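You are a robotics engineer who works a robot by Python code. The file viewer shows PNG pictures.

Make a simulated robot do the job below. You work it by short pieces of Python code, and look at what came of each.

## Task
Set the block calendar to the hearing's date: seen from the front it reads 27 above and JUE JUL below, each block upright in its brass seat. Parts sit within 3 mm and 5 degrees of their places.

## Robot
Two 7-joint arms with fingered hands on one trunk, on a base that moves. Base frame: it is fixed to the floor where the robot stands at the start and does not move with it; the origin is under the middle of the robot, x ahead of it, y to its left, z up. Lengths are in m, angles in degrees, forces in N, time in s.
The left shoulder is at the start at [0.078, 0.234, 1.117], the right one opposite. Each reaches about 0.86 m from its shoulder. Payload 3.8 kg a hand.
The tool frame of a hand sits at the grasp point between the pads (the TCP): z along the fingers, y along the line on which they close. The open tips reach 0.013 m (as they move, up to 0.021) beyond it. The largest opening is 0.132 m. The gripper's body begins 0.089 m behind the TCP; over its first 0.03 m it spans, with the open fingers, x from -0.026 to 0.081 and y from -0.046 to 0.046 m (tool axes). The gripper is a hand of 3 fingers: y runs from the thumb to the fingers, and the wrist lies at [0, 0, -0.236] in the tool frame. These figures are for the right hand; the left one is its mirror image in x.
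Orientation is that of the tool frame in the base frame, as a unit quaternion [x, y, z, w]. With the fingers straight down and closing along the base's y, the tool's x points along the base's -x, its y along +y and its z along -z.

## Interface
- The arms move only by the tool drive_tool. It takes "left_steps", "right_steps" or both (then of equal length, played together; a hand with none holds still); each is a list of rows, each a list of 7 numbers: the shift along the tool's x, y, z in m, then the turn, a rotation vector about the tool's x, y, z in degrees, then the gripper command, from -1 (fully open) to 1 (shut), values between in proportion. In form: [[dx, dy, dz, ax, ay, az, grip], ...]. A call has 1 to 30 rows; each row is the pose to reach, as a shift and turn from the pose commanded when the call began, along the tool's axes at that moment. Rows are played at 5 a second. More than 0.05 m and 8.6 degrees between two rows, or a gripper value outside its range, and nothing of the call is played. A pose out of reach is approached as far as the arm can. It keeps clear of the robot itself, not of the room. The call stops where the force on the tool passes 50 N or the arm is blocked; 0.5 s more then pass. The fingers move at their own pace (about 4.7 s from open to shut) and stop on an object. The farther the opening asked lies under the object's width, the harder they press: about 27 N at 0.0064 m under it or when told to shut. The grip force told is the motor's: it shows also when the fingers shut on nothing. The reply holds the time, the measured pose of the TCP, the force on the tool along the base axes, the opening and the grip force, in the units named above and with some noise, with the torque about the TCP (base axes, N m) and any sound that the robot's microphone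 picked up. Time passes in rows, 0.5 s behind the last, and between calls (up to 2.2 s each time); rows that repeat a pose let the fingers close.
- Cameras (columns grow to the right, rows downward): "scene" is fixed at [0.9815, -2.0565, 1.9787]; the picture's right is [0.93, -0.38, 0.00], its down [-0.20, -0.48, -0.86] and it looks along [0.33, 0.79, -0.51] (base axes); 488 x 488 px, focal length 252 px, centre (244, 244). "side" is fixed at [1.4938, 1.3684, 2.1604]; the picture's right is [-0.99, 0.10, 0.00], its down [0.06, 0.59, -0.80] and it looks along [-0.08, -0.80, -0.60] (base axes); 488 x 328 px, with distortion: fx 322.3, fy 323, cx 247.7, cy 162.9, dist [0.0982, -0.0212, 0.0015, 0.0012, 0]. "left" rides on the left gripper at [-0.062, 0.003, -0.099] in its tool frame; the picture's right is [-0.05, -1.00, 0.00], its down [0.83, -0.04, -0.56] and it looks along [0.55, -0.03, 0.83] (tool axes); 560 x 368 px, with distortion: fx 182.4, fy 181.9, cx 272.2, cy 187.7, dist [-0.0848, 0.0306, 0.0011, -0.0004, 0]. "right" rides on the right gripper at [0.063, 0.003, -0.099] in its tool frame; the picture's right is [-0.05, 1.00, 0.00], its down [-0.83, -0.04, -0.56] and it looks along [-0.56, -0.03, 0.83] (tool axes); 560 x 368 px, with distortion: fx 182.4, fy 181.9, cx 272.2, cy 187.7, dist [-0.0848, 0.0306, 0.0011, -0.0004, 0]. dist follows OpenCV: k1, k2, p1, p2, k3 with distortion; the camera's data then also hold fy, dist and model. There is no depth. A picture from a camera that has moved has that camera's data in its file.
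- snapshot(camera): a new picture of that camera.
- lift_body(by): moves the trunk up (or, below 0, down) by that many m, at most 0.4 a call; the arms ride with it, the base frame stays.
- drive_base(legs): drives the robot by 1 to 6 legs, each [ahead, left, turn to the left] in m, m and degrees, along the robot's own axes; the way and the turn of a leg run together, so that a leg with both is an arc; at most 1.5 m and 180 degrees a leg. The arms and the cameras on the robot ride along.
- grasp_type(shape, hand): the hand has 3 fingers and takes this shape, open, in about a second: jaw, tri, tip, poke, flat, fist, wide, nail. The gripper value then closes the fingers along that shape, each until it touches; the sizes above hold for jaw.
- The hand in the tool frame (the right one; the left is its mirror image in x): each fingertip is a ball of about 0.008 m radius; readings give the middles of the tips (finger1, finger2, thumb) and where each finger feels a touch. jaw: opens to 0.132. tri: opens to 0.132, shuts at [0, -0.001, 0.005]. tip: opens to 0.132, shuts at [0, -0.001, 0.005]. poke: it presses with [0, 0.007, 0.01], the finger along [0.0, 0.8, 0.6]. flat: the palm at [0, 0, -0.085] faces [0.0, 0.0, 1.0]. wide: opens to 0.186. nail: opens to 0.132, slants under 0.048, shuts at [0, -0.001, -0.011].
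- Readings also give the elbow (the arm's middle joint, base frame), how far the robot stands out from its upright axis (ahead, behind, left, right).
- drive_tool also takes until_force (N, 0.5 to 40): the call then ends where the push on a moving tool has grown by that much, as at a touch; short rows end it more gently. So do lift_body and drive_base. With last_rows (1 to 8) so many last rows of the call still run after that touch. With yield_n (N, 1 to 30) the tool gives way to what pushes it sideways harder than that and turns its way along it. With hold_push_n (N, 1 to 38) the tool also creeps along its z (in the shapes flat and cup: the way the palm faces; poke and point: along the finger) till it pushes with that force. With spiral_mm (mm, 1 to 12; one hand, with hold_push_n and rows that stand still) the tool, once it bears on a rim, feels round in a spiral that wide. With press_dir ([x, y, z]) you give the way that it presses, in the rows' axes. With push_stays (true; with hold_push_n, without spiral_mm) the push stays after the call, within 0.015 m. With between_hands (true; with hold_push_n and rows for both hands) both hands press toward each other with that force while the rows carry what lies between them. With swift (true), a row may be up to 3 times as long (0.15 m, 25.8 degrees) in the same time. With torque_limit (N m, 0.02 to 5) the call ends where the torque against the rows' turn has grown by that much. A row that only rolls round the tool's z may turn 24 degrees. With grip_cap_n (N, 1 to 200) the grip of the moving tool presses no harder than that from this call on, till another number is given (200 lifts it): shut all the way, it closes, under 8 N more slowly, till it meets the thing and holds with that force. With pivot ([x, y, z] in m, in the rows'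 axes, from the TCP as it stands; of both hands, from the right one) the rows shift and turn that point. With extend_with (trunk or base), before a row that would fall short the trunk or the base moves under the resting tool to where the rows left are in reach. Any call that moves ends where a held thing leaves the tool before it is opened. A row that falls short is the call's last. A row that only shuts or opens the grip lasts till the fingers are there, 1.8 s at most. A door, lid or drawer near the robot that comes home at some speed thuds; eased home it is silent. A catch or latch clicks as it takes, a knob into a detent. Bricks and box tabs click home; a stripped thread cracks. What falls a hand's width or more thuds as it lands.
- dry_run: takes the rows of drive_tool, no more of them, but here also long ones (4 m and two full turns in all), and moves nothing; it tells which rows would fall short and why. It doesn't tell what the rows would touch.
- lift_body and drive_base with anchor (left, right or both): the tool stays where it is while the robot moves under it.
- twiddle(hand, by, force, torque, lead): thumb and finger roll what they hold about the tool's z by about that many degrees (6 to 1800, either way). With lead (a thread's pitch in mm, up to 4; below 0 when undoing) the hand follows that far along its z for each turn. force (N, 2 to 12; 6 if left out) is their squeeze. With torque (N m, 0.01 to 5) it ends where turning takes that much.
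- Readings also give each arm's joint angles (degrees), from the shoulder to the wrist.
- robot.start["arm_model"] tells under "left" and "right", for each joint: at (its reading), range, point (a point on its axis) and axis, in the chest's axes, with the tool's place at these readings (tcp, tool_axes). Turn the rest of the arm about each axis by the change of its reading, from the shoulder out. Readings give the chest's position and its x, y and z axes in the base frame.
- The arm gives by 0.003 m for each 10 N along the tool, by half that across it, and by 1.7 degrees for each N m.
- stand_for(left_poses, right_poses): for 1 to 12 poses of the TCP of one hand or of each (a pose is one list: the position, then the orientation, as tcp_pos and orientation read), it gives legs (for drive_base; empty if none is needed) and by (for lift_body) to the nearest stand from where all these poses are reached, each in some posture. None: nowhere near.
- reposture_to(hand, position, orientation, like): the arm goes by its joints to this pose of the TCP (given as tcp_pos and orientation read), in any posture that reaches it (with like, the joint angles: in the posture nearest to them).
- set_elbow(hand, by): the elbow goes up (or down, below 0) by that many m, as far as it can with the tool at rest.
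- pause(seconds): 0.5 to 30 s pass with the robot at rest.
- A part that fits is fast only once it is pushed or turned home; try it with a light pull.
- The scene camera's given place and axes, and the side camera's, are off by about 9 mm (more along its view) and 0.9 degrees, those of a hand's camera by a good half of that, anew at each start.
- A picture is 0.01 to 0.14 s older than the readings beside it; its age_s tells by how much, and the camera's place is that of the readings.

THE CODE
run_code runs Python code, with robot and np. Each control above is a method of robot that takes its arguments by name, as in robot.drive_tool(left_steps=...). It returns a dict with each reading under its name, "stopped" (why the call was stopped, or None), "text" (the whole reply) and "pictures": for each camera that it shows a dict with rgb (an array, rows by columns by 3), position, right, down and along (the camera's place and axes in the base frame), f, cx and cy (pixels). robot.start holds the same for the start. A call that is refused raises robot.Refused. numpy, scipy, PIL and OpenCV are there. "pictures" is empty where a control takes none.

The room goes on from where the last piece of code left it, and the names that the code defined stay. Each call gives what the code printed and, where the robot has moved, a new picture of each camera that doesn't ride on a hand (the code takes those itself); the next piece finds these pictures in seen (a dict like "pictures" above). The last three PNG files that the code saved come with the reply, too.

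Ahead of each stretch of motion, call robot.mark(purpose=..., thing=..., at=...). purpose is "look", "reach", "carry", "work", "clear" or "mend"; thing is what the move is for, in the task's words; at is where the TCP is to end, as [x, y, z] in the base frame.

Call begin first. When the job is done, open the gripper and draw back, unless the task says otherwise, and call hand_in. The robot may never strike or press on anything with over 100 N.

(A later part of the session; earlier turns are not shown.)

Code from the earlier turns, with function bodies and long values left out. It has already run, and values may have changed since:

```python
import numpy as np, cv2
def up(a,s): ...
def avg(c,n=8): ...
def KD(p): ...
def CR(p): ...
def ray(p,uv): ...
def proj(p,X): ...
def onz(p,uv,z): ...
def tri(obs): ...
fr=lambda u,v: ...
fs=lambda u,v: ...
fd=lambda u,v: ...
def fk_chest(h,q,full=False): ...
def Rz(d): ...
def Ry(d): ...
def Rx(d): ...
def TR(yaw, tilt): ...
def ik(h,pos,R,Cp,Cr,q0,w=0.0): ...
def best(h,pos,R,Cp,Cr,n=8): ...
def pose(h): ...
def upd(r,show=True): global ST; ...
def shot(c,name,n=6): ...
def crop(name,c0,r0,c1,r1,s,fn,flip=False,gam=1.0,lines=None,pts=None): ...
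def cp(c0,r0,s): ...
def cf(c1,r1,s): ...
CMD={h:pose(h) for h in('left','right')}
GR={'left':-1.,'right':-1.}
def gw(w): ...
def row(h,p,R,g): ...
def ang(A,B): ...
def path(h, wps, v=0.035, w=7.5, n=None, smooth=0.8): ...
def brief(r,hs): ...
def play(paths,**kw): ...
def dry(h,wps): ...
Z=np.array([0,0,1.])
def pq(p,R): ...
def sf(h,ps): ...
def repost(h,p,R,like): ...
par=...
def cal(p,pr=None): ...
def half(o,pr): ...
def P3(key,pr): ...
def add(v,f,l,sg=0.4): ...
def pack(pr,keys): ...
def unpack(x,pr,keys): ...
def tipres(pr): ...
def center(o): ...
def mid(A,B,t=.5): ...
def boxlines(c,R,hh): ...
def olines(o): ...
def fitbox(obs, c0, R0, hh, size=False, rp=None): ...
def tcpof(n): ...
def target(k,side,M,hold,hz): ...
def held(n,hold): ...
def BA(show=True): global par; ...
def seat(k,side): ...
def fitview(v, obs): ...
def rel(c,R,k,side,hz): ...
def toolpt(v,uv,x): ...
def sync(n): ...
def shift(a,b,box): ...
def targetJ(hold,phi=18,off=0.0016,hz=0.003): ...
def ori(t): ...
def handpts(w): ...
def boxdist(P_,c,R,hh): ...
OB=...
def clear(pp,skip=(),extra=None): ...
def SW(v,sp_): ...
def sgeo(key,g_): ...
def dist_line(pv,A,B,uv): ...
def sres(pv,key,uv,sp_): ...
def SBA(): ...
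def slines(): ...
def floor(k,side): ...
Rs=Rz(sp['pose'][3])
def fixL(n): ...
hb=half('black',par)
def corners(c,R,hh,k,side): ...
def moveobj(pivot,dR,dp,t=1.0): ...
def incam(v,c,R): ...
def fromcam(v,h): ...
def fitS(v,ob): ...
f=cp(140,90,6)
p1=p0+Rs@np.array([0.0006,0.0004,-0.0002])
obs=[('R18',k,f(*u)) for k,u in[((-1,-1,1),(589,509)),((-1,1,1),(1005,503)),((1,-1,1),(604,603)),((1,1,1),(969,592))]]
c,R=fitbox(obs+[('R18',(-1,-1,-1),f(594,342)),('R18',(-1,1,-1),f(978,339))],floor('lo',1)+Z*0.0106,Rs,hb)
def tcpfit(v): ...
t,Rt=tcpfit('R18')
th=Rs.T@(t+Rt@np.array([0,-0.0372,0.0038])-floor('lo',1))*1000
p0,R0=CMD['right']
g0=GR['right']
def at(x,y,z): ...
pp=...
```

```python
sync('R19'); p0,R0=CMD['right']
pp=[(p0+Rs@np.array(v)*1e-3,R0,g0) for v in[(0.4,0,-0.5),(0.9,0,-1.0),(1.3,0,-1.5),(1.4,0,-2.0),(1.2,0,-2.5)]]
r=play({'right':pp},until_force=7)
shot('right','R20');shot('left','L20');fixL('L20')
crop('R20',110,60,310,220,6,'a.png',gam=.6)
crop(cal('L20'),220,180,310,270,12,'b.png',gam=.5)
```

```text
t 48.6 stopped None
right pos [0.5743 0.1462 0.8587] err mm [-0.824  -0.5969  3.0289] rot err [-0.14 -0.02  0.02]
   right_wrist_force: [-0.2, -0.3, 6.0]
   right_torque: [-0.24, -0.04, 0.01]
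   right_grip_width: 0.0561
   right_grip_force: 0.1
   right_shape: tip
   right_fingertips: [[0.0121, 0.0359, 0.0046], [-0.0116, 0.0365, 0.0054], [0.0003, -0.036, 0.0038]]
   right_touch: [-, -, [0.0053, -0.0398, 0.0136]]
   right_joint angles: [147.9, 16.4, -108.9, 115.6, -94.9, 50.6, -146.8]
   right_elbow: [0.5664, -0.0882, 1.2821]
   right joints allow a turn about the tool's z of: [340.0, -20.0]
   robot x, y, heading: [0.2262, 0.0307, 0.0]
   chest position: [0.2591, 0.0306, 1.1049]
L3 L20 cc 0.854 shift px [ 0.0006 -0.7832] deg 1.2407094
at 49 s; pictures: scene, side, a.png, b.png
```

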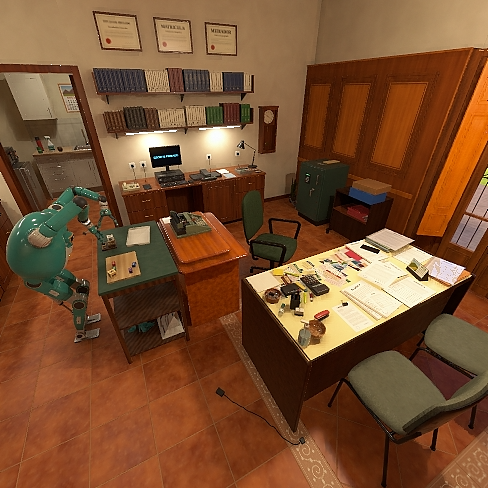

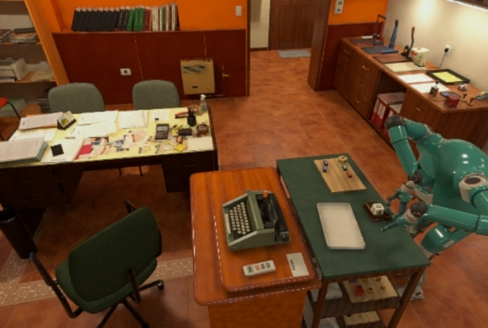

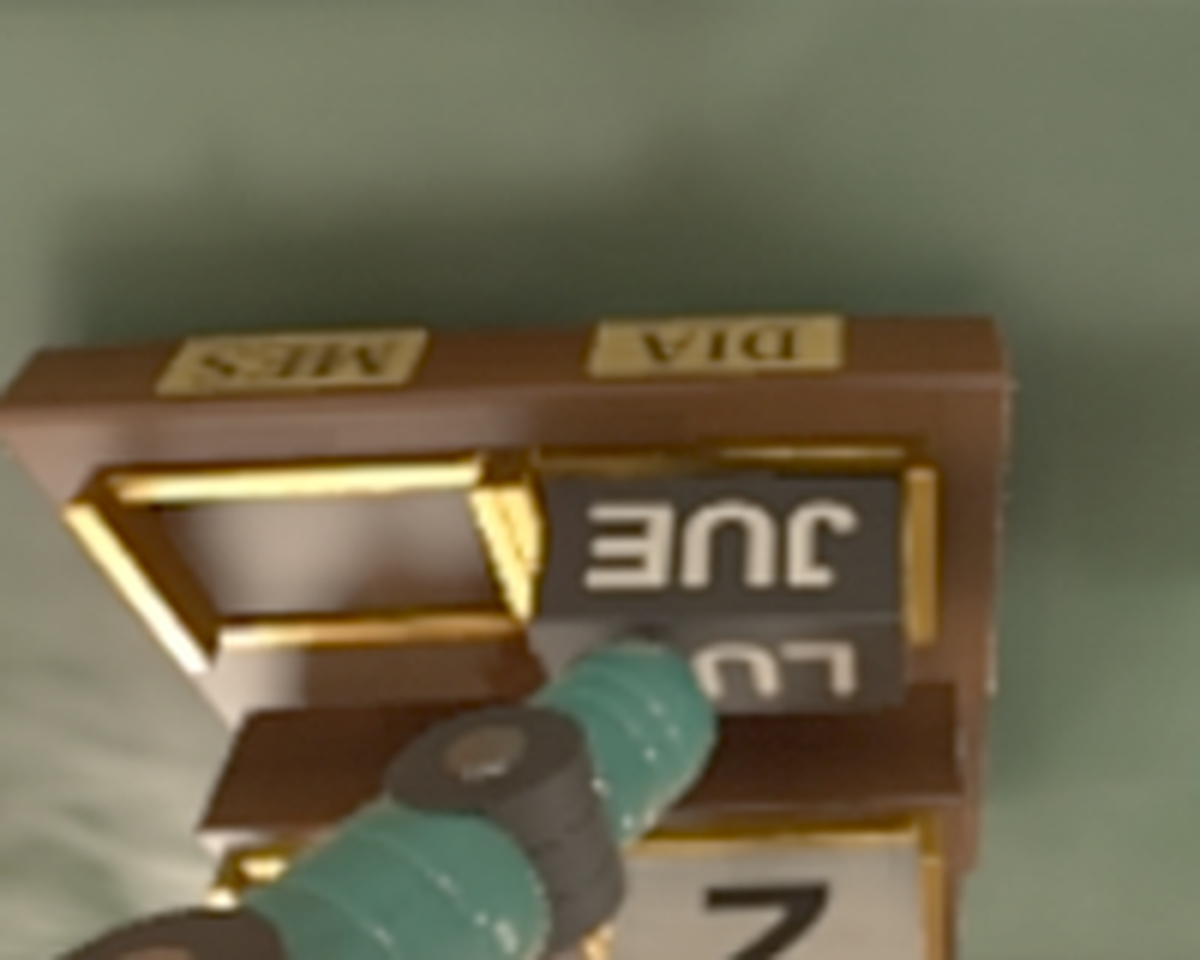

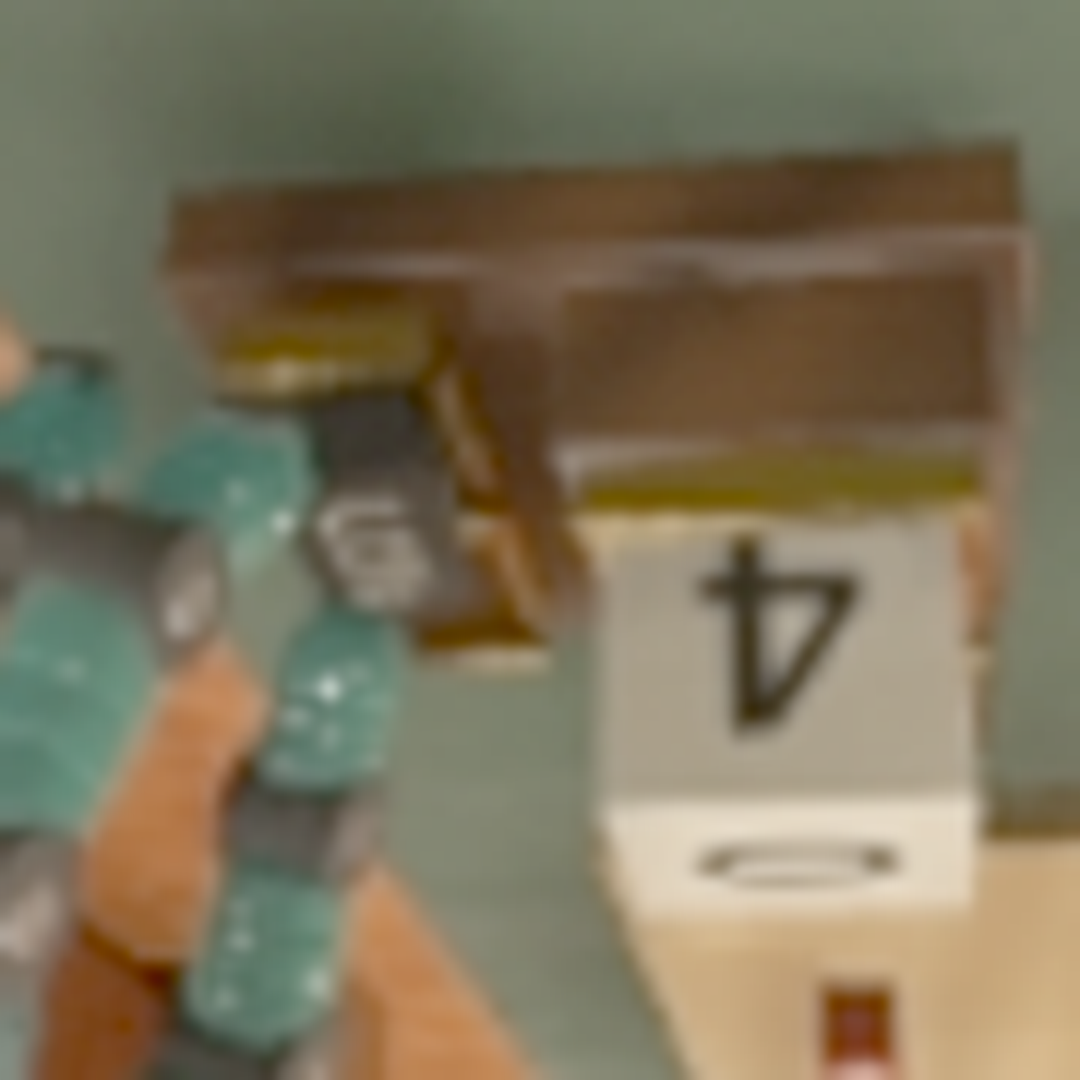

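```python
p0,R0=CMD['right']
pp=[(p0+Rs@np.array(v)*1e-3,R0,g0) for v in[(0.7,0,0.2),(1.4,0,0.4),(2.1,0,0.5)]]
r=play({'right':pp})
shot('right','R21');shot('left','L21');fixL('L21')
shift('R20','R21',(130,108,200,150));shift('R20','R21',(205,141,256,161))
crop('R21',110,60,310,220,6,'a.png',gam=.6)
crop(cal('L21'),220,180,310,270,12,'b.png',gam=.5)
```

```text
t 49.5 stopped None
right pos [0.577  0.1471 0.8578] err mm [-0.2189  0.1565  1.6289] rot err [-0.14 -0.02  0.02]
   right_wrist_force: [-0.6, -0.2, 5.5]
   right_torque: [-0.21, -0.07, -0.02]
   right_grip_width: 0.0572
   right_grip_force: 0.0
   right_shape: tip
   right_fingertips: [[0.0121, 0.0359, 0.0046], [-0.0116, 0.0365, 0.0054], [0.0001, -0.038, 0.0041]]
   right_touch: [-, -, [0.0047, -0.0418, 0.0148]]
   right_joint angles: [147.7, 16.4, -109.0, 115.3, -94.8, 50.6, -147.2]
   right_elbow: [0.5617, -0.0899, 1.2833]
   right joints allow a turn about the tool's z of: [340.0, -20.0]
   robot x, y, heading: [0.2262, 0.0307, 0.0]
   chest position: [0.2591, 0.0306, 1.1049]
L3 L21 cc 0.853 shift px [-0.0989 -0.7151] deg 1.0592282
R20 R21 cc 0.992 shift px [-1.497 -1.68 ] deg -0.16815266
R20 R21 cc 0.972 shift px [-0.8798 -1.531 ] deg -0.024079077
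at 50 s; pictures: scene, side, a.png, b.png
```

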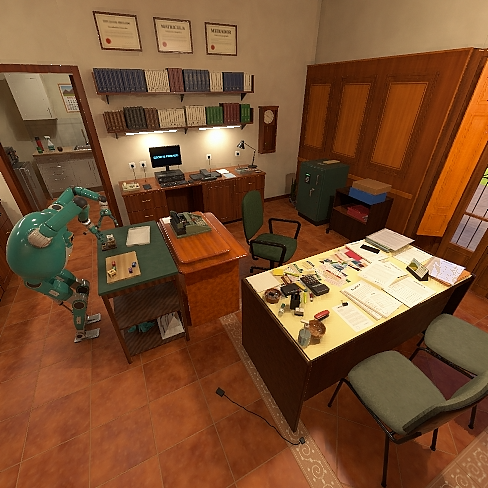

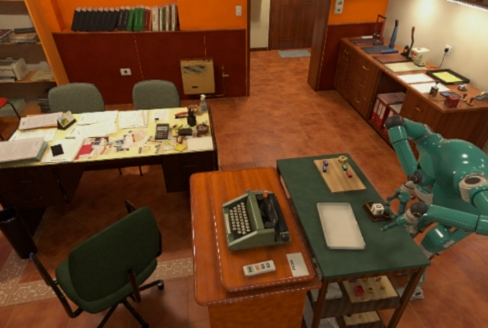

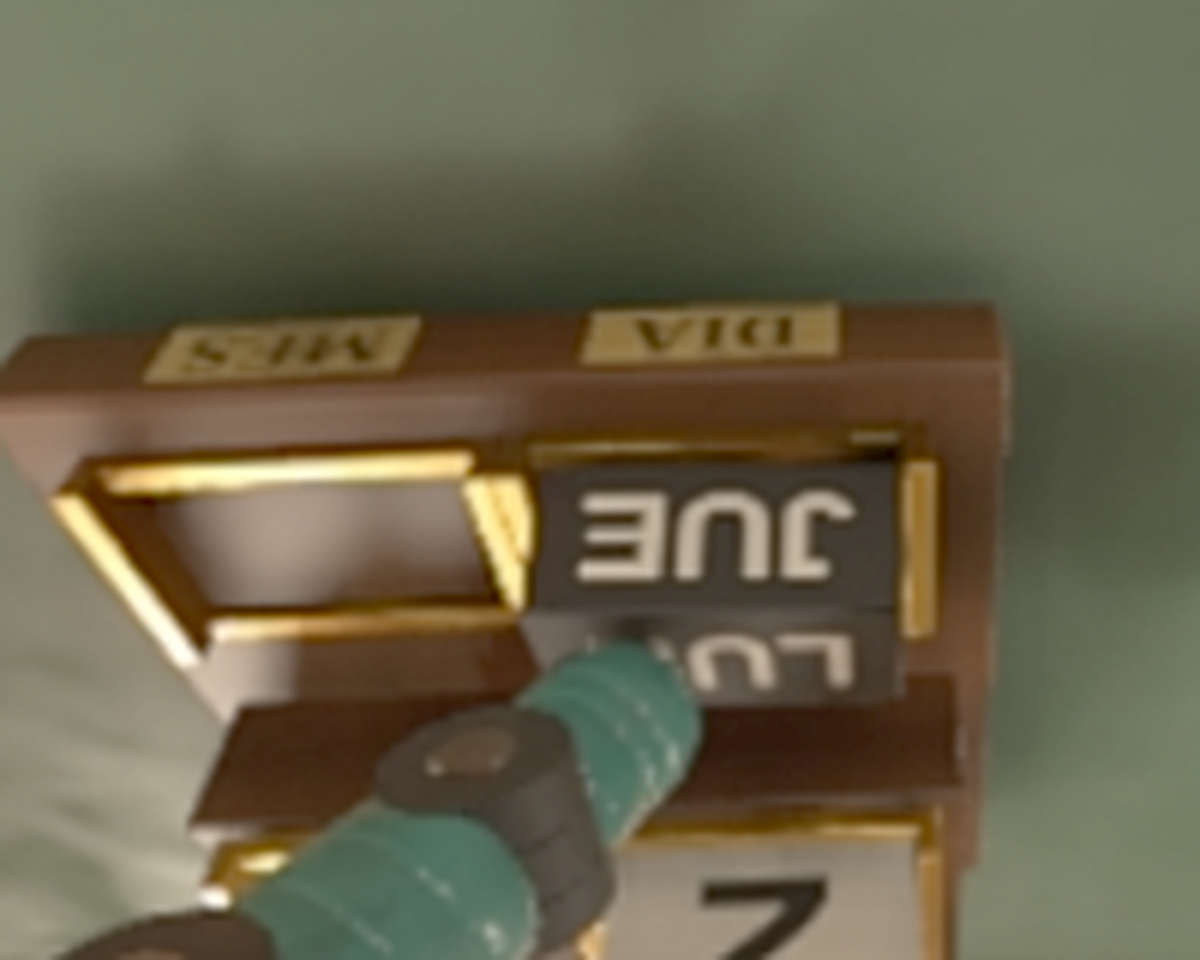

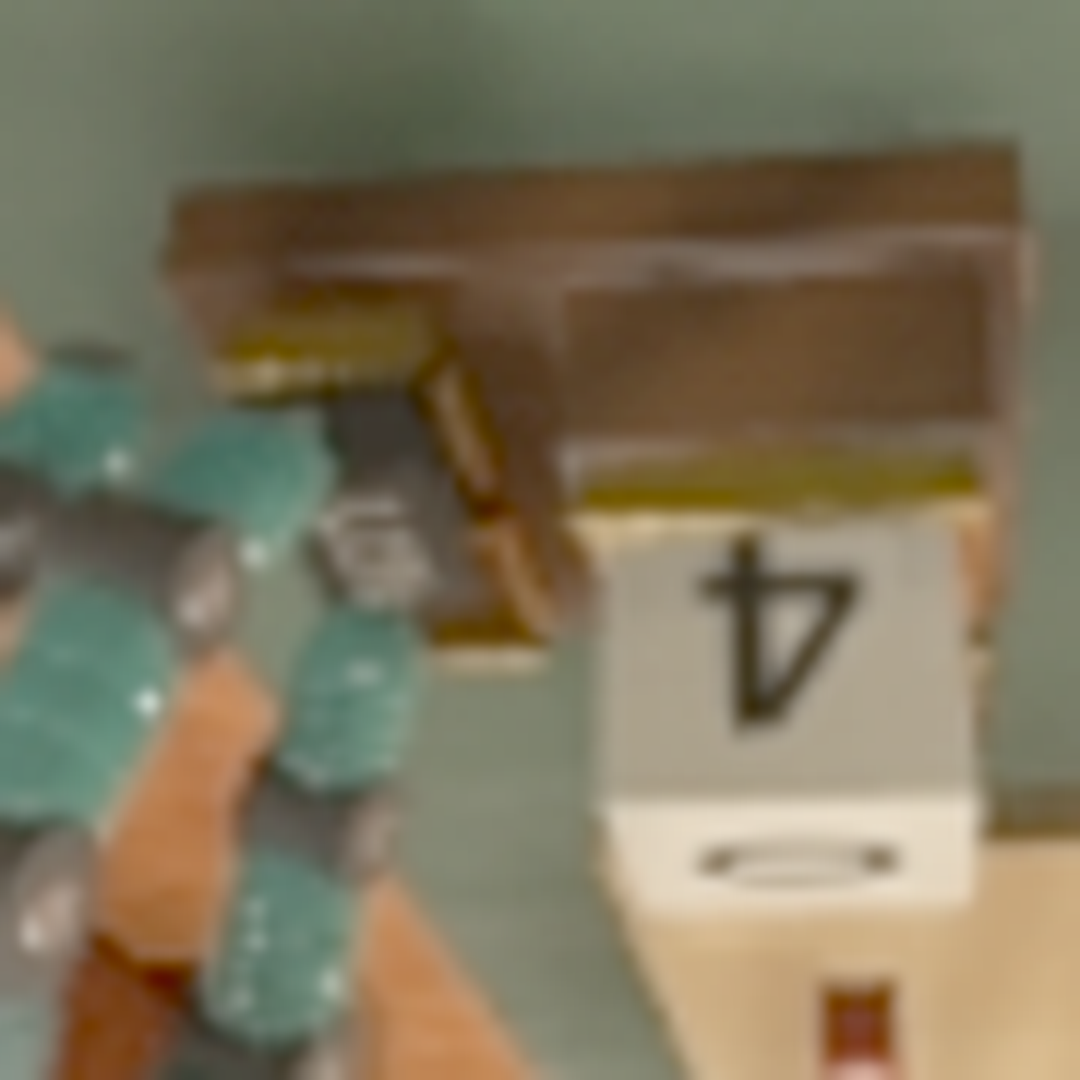

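```python
f=cp(110,60,6)
fitS('R21',[(k,f(*u)) for k,u in[(('end','lo',-1,0),(492,478)),(('end','lo',-1,-1),(63,498)),(('end','lo',1,-1),(187,666)),(('end','lo',-1,1),(921,462)),(('end','lo',1,1),(918,636)),
(('fb','lo',-1),(130,480)),(('fb','lo',-1),(455,463)),(('fb','lo',1),(230,633)),(('fb','lo',1),(450,620))]])
t,Rt=tcpfit('R21'); th=Rs.T@(t+Rt@np.array([0,-0.0372,0.0038])-floor('lo',1))*1000; print('thumb',th)
th=th+np.array([0.2,0,-1.7])   # where it is commanded, before the arm's give
p0,R0=CMD['right']
robot.mark(purpose='mend',thing='black weekday block (JUE): nudge it off the rim into its seat',at=[float(x) for x in at(-18,-9,16.5)])
pp=[(at(*v),R0,g0) for v in[(th[0]-0.5,-9,36.5),(-8,-9,39),(-17,-9,37),(-22.5,-9,30),(-24,-9,22),(-23.5,-9,17.5),(-22,-9,16.5),(-20.6,-9,16.5),(-19.6,-9,16.5),(-18.8,-9,16.5),(-18.1,-9,16.5)]]
r=play({'right':pp},until_force=3)
shot('right','R22');shot('left','L22');fixL('L22')
crop('R22',110,100,310,260,6,'a.png',gam=.6)
crop(cal('L22'),210,170,300,260,12,'b.png',gam=.5)
```

```text
R21 [ 0.2645  0.2891 -0.4125  0.0239  0.0382  0.0465] res px [-0.3  0.  -0.5 -0.1  0.6 -0.1 -0.2  0.3  0.5 -0.1  0.1 -0.3  0.4 -0.1]
thumb [-0.4937 -9.8918 33.5906]
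t 52.6 stopped None
right pos [0.5588 0.1469 0.8411] err mm [-0.5938  0.3103  0.3195] rot err [0.08 0.11 0.06]
   right_wrist_force: [-0.5, -0.8, 0.7]
   right_torque: [-0.02, -0.04, -0.01]
   right_grip_width: 0.0566
   right_grip_force: 0.0
   right_shape: tip
   right_fingertips: [[0.0121, 0.0359, 0.0046], [-0.0116, 0.0365, 0.0054], [-0.0002, -0.0368, 0.0037]]
   right_touch: [-, -, [-0.0056, -0.0411, 0.0133]]
   right_joint angles: [146.8, 14.0, -109.2, 117.1, -98.8, 50.8, -141.3]
   right_elbow: [0.5638, -0.0806, 1.2708]
   right joints allow a turn about the tool's z of: [340.0, -30.0]
   robot x, y, heading: [0.2262, 0.0307, 0.0]
   chest position: [0.2593, 0.0306, 1.1048]
L3 L22 cc 0.835 shift px [-0.4459 -0.0349] deg 0.50032324
at 53 s; pictures: scene, side, a.png, b.png
```

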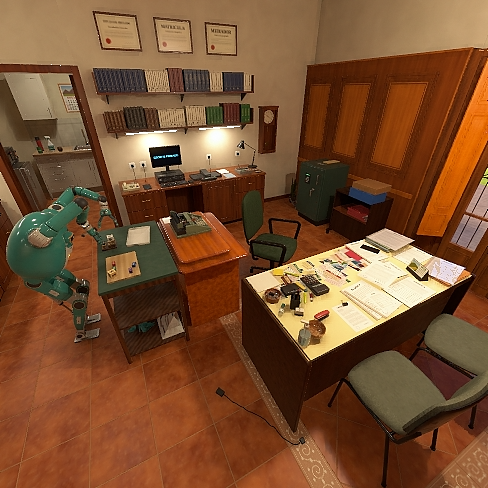

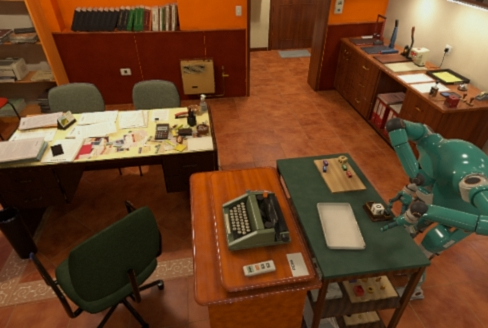

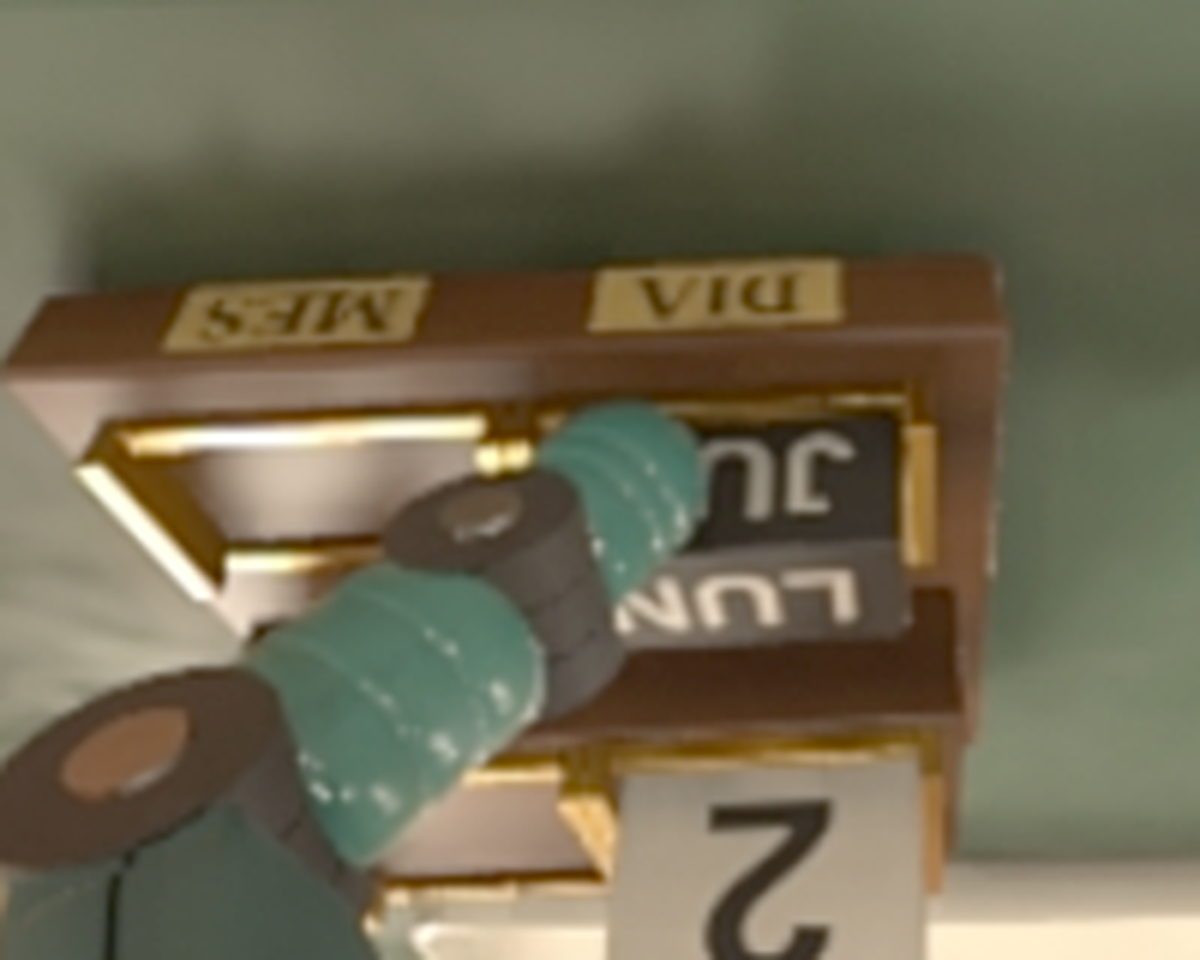

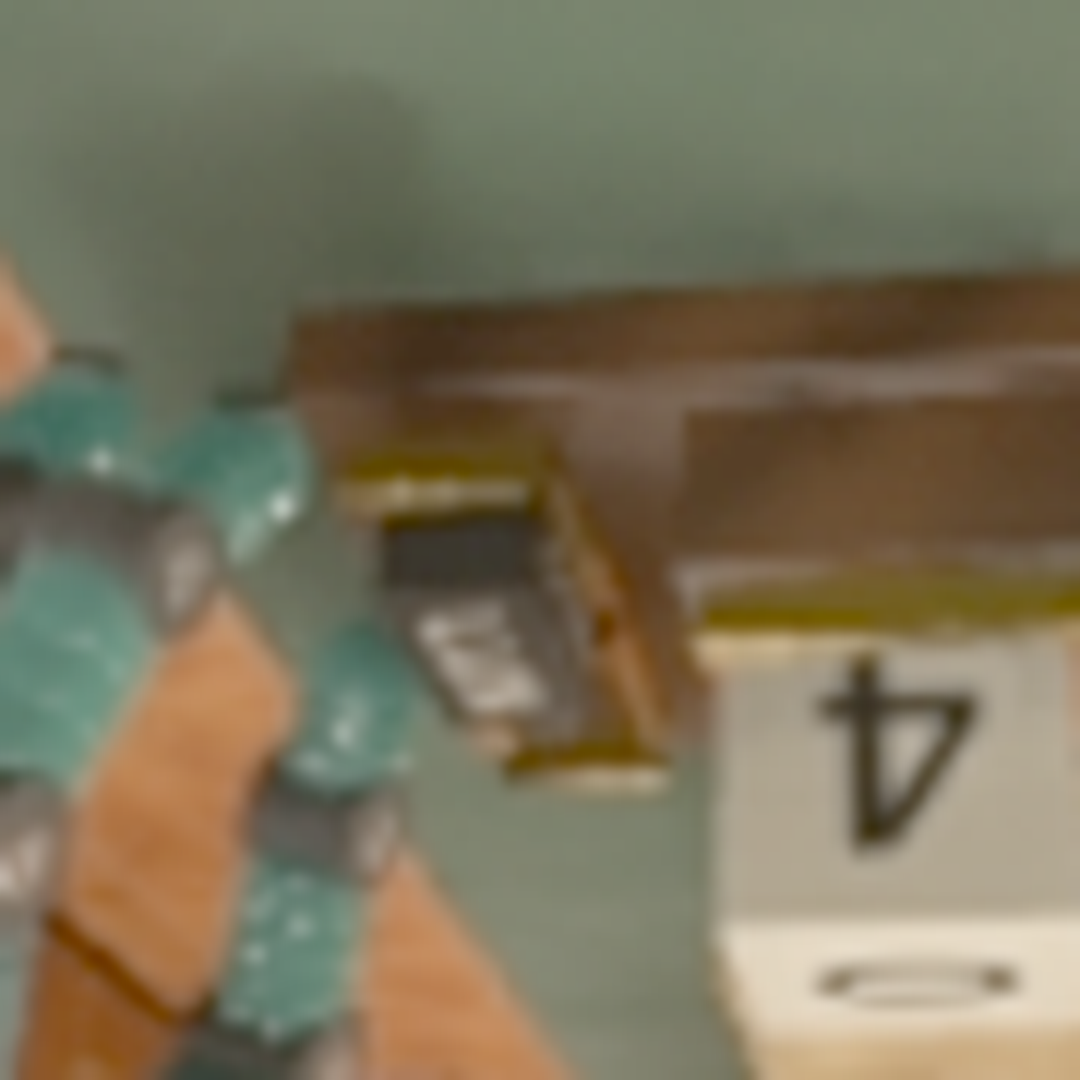

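```python
f=cp(110,100,6)
fitS('R22',[(k,f(*u)) for k,u in[(('end','lo',-1,0),(503,445)),(('end','lo',-1,-1),(88,465)),(('end','lo',1,-1),(205,600)),(('end','lo',-1,1),(921,426)),(('end','lo',1,1),(920,567)),
(('fb','lo',-1),(150,442)),(('fb','lo',-1),(465,426)),(('fb','lo',1),(245,563)),(('end','up',-1,0),(583,793))]])
obs=[('R22',k,f(*u)) for k,u in[((-1,1,1),(903,536)),((1,1,1),(910,634))]]
print([(proj(cal('R22'),floor('lo',1)+Z*0.0106+Rs@(hb*k))[0]-uv).round(1) for v,k,uv in obs])
crop(cal('R22'),180,150,290,230,10,'a.png',gam=.5,lines=boxlines(floor('lo',1)+Z*0.0106,Rs,hb))
OB['JUE']=(floor('lo',1)+Z*0.0106,Rs,hb)
sync('R22'); p0,R0=CMD['right']
cL=center('blue'); yL=par['blue'][2]; skew=6
RLg=Rz(yL)@Ry(skew)@TR(-90,0); gL=cL+Z*(0.016-0.0106)-0.0045*RLg[:,2]
print(gL,RLg,[ (gL+RLg@t)[2]-par['zb'][0] for t in([0,.018,.005],[0,-.018,.004])])
preL=gL-0.035*RLg[:,2]
wps=[(p0+np.array([-0.012,0,0.018]),R0,gw(.056)),(p0+np.array([-0.008,-0.02,0.055]),mid(R0,RLg,.06),gw(.056)),(np.array([0.64,-0.02,0.915]),Ry(4)@mid(R0,RLg,.42),gw(.05)),(preL+np.array([-0.01,0.02,0.025]),mid(R0,RLg,.97),gw(.042)),(preL,RLg,gw(.04))]
pp=path('right',wps,smooth=0.5,v=0.038);print(len(pp),clear(pp))
print(robot.dry_run(right_steps=[row('right',*x) for x in pp])['text'])
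RLp=Rs@Ry(-9)@TR(90,0); pLp=floor('lo',-1)+Z*0.0205
def oriL(t): return Rz(-162.4*t)@mid(RLg,Rz(162.4)@RLp,t)
r=dry('right',[(x[0],x[1]) for x in wps]+[(gL,RLg),(gL+.05*Z,RLg),((gL+pLp)/2+.06*Z,oriL(.5)),(pLp+.05*Z,RLp),(pLp,RLp)])
```

```text
R22 [-0.1158  0.6177 -0.3538 -0.0835  0.0678  0.0095] res px [-0.  -0.1 -0.2 -0.1  1.  -0.3 -0.3  0.   0.1 -0.6  0.2  0.1  0.1 -0.5  1.5]
[array([-0.1,  0.3]), array([-0.8, -0.2])]
[ 0.8098 -0.3063  0.8361] [[ 0.2353  0.9666 -0.1016]
 [ 0.9719 -0.234   0.0246]
 [ 0.     -0.1045 -0.9945]] [np.float64(0.013612075810451651), np.float64(0.01836962238345541)]
19 {'A': (np.float64(14.8), 4), 'step': (np.float64(45.9), 5), 'low': (np.float64(9.5), 0), 'board': (np.float64(38.4), 18), 'purple': (np.float64(48.3), 18), 'red': (np.float64(65.8), 13), 'green': (np.float64(90.3), 15), 'blue': (np.float64(24.5), 18), 'B': (np.float64(110.8), 18), 'JUE': (np.float64(2.6), 0)}
every row is in reach
right fingertips at the last pose, as now bent (base frame): [[0.853, -0.303, 0.864], [0.847, -0.327, 0.864], [0.779, -0.298, 0.873]]
right hand would fall short: row 8 (row 8: joint 7 at its end (1 is at the shoulder); short by 0.18 m and 233.0 degrees; another posture of the arm reaches the last pose; with extend_with the robot looks for a place from which the rows are in reach)
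right fingertips at the last pose, as now bent (base frame): [[0.554, 0.053, 0.828], [0.552, 0.077, 0.828], [0.625, 0.07, 0.841]]
at 53 s; pictures: scene, side, a.png
```

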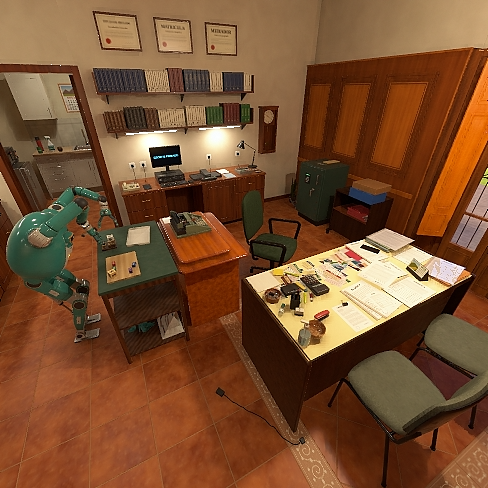

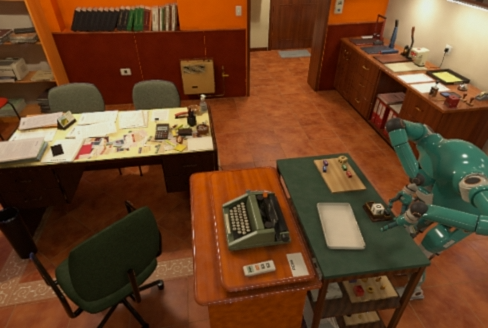

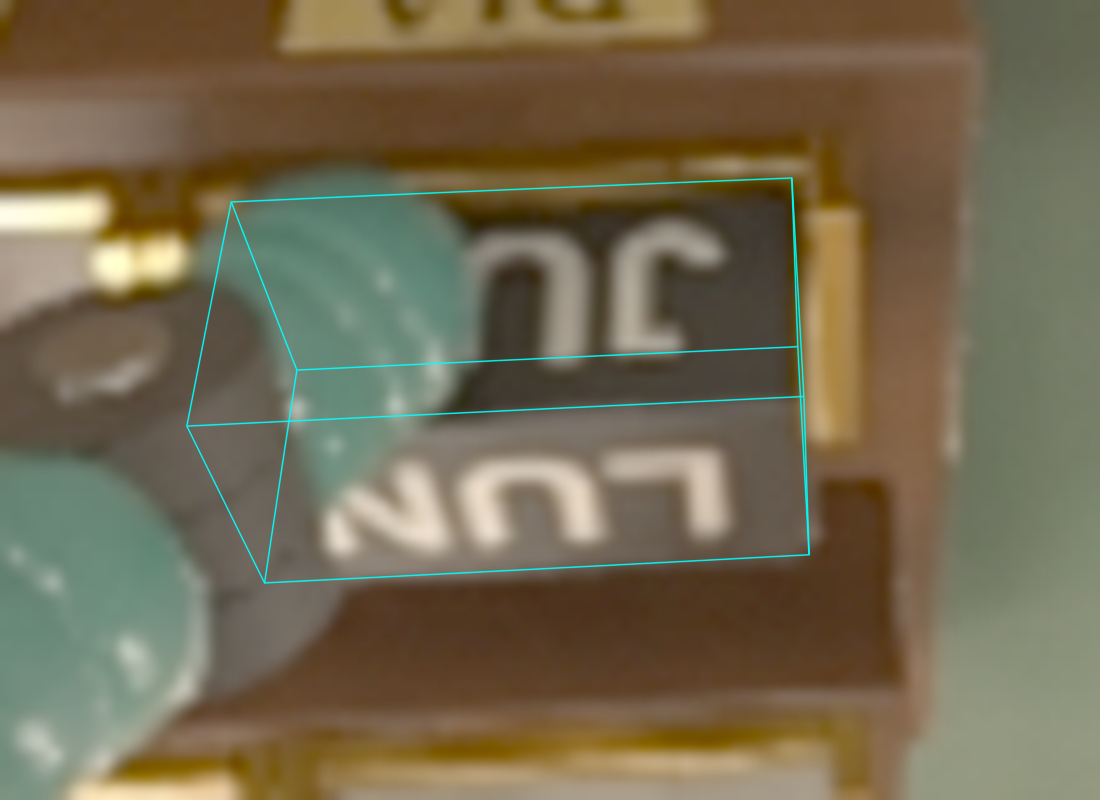

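```python
robot.mark(purpose='reach',thing='blue month block (JUL)',at=[float(x) for x in gL])
r=play({'right':pp})
shot('right','R23');shot('left','L23');fixL('L23')
print(tcpof('R23')[0]-CMD['right'][0])
crop(cal('R23'),0,0,560,368,2,'r.png',lines=olines('blue')+olines('B'))
crop('R23',200,100,350,220,8,'a.png',gam=.7)
crop(cal('L23'),220,180,310,270,12,'b.png',gam=.5)
```

```text
t 56.7 stopped None
right pos [ 0.816  -0.3084  0.87  ] err mm [ 2.6464 -1.2672 -0.8922] rot err [-0.3  -0.01  0.21]
   right_wrist_force: [0.5, 0.1, -0.1]
   right_torque: [-0.01, 0.02, 0.02]
   right_grip_width: 0.0398
   right_grip_force: 0.1
   right_shape: tip
   right_fingertips: [[0.0115, 0.0279, 0.0047], [-0.0115, 0.0277, 0.0046], [-0.001, -0.0294, 0.004]]
   right_joint angles: [123.6, 64.8, -119.3, 68.5, -56.1, 73.3, -149.1]
   right_elbow: [0.5648, -0.3785, 1.2019]
   right joints allow a turn about the tool's z of: [330.0, -20.0]
   robot x, y, heading: [0.2262, 0.0307, 0.0]
   chest position: [0.2592, 0.0294, 1.1061]
L3 L23 cc 0.955 shift px [0.4138 0.0713] deg 0.1797244
[ 0.0026 -0.0028 -0.0006]
at 57 s; pictures: scene, side, r.png, a.png, b.png
```

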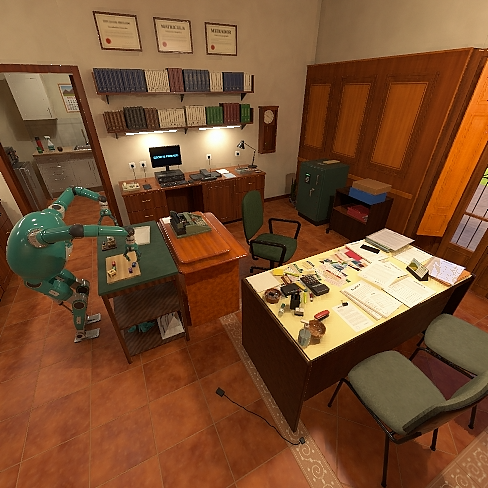

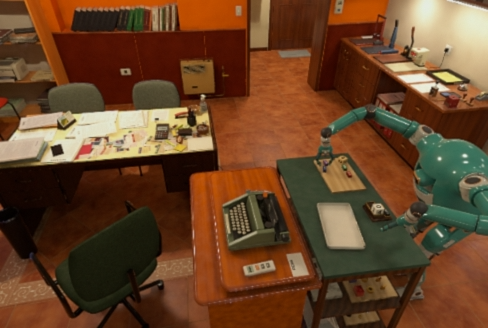

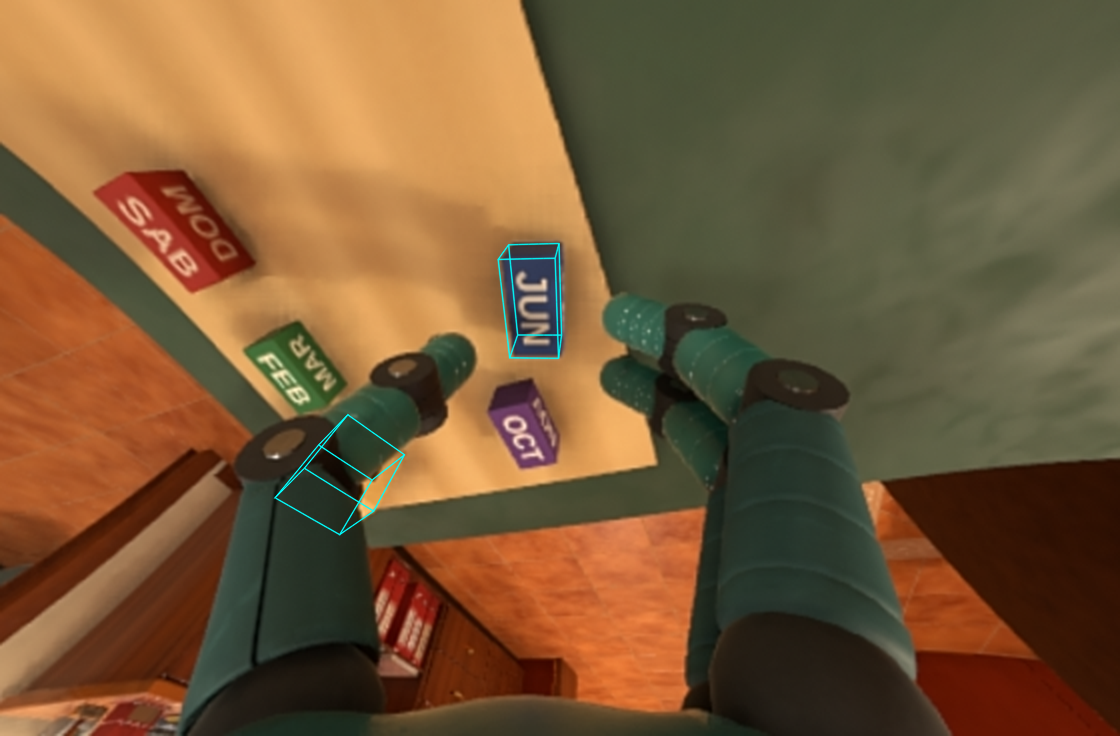

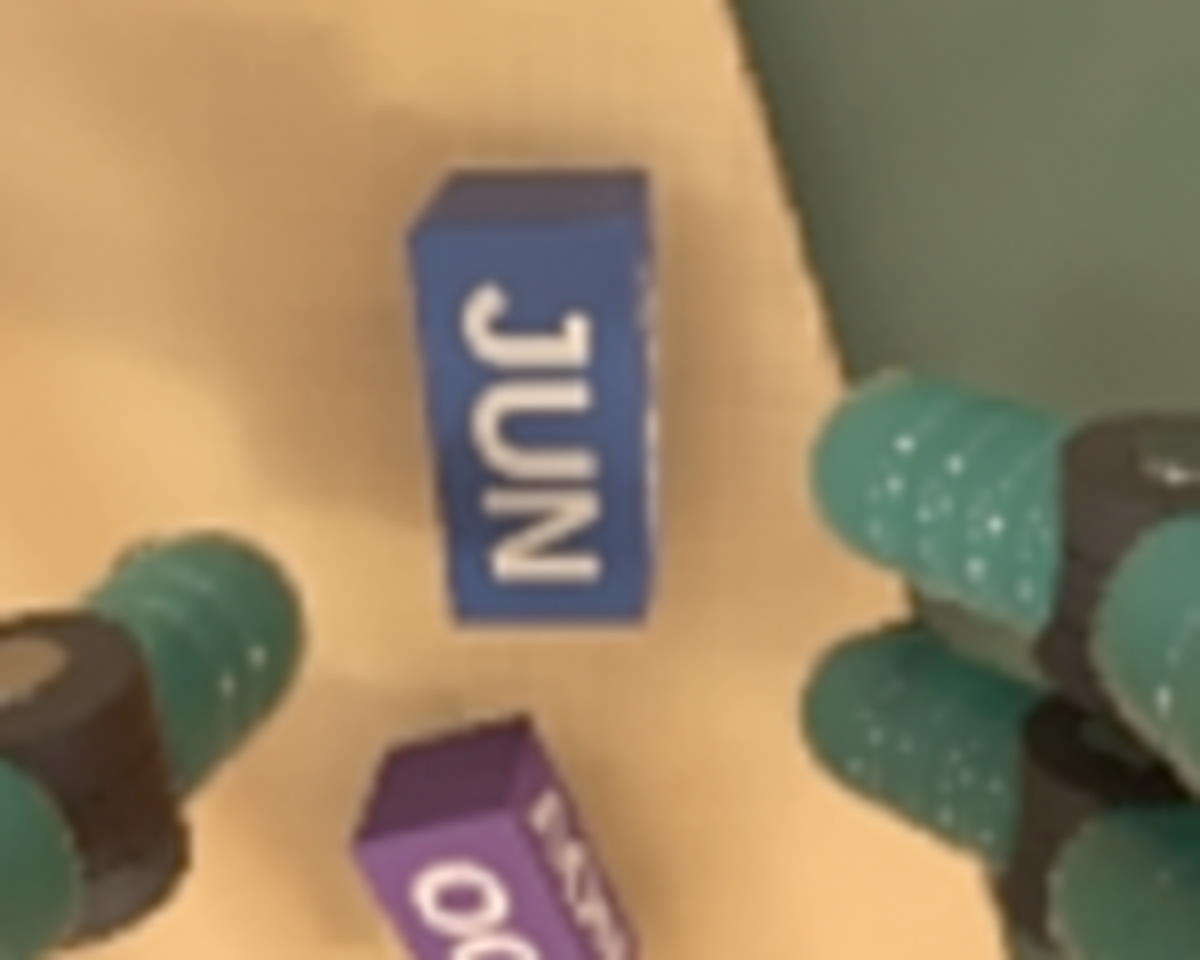

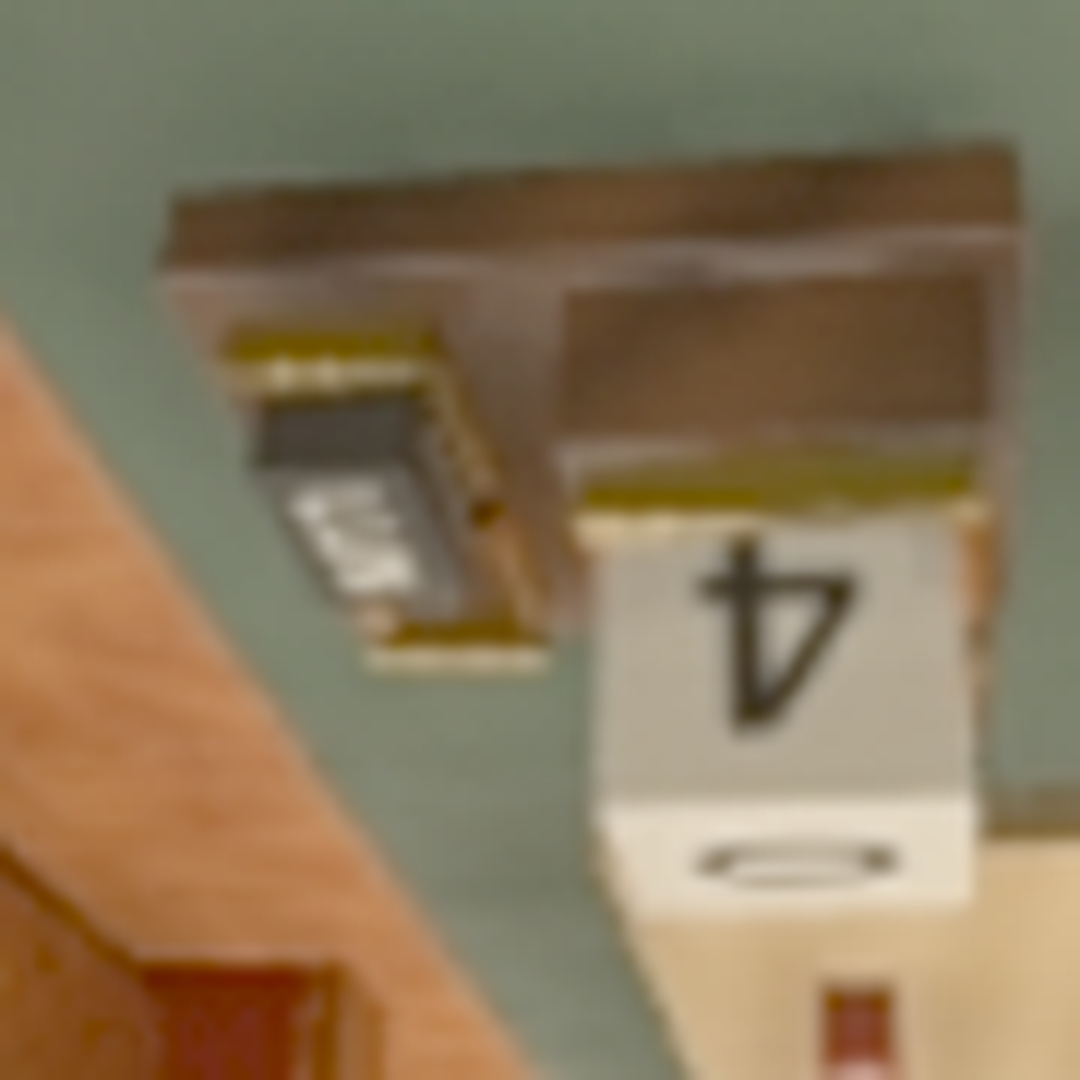

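```python
f=cp(200,100,8)
c,R=fitbox([('R23',k,f(*u)) for k,u in[((-1,1,-1),(451,168)),((1,1,-1),(652,166)),((-1,1,1),(405,233)),((-1,-1,1),(452,631)),((1,-1,1),(646,629))]],cL,Rz(yL),hb,rp=0.3)
sync('R23')
gL=cL+np.array([c[0]-cL[0],c[1]-cL[1],0])+(CMD['right'][0]-tcpof('R23')[0])*[1,1,0]+Z*(0.0148-0.0106)-0.0045*RLg[:,2]; print(gL)
pp=path('right',[(gL,RLg,gw(.034))],v=0.014)
r=play({'right':pp+[(gL,RLg,gw(.013))]*2},grip_cap_n=9)
shot('right','R24')
crop('R24',200,100,350,220,8,'a.png',gam=.7)
crop('R24',0,0,560,368,2,'r.png',gam=.7)
```

```text
shift mm [1.8701 0.6062 1.1315] turn [ 0.067  -0.1099 -0.0539] res [-0.43  0.41 -0.05  0.05  0.22 -0.36 -0.1  -0.29  0.33  0.24  0.09 -0.15 -0.07]
[ 0.8117 -0.3049  0.8349]
t 59.5 stopped None
right pos [ 0.8104 -0.3026  0.8376] err mm [-1.279   2.3129  2.7161] rot err [ 0.14 -0.22 -0.23]
   right_wrist_force: [-0.1, 0.1, 0.7]
   right_mean force: [0.06, -0.15, 0.01]
   right_torque: [-0.02, 0.01, 0.02]
   right_grip_width: 0.02
   right_grip_force: 9.0
   right_shape: tip
   right_fingertips: [[0.0122, 0.0174, 0.0047], [-0.0122, 0.0171, 0.0055], [0.0003, -0.0169, 0.0042]]
   right_touch: [[0.0121, 0.0124, 0.0051], [-0.0109, 0.0113, 0.0045], [-0.0006, -0.0111, 0.0031]]
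   right_joint angles: [121.9, 63.9, -121.6, 70.6, -55.3, 68.1, -148.1]
   right_elbow: [0.5675, -0.3783, 1.1943]
   right joints allow a turn about the tool's z of: [330.0, -20.0]
   robot x, y, heading: [0.2262, 0.0307, 0.0]
   chest position: [0.2596, 0.0304, 1.1051]
at 60 s; pictures: scene, side, a.png, r.png
```

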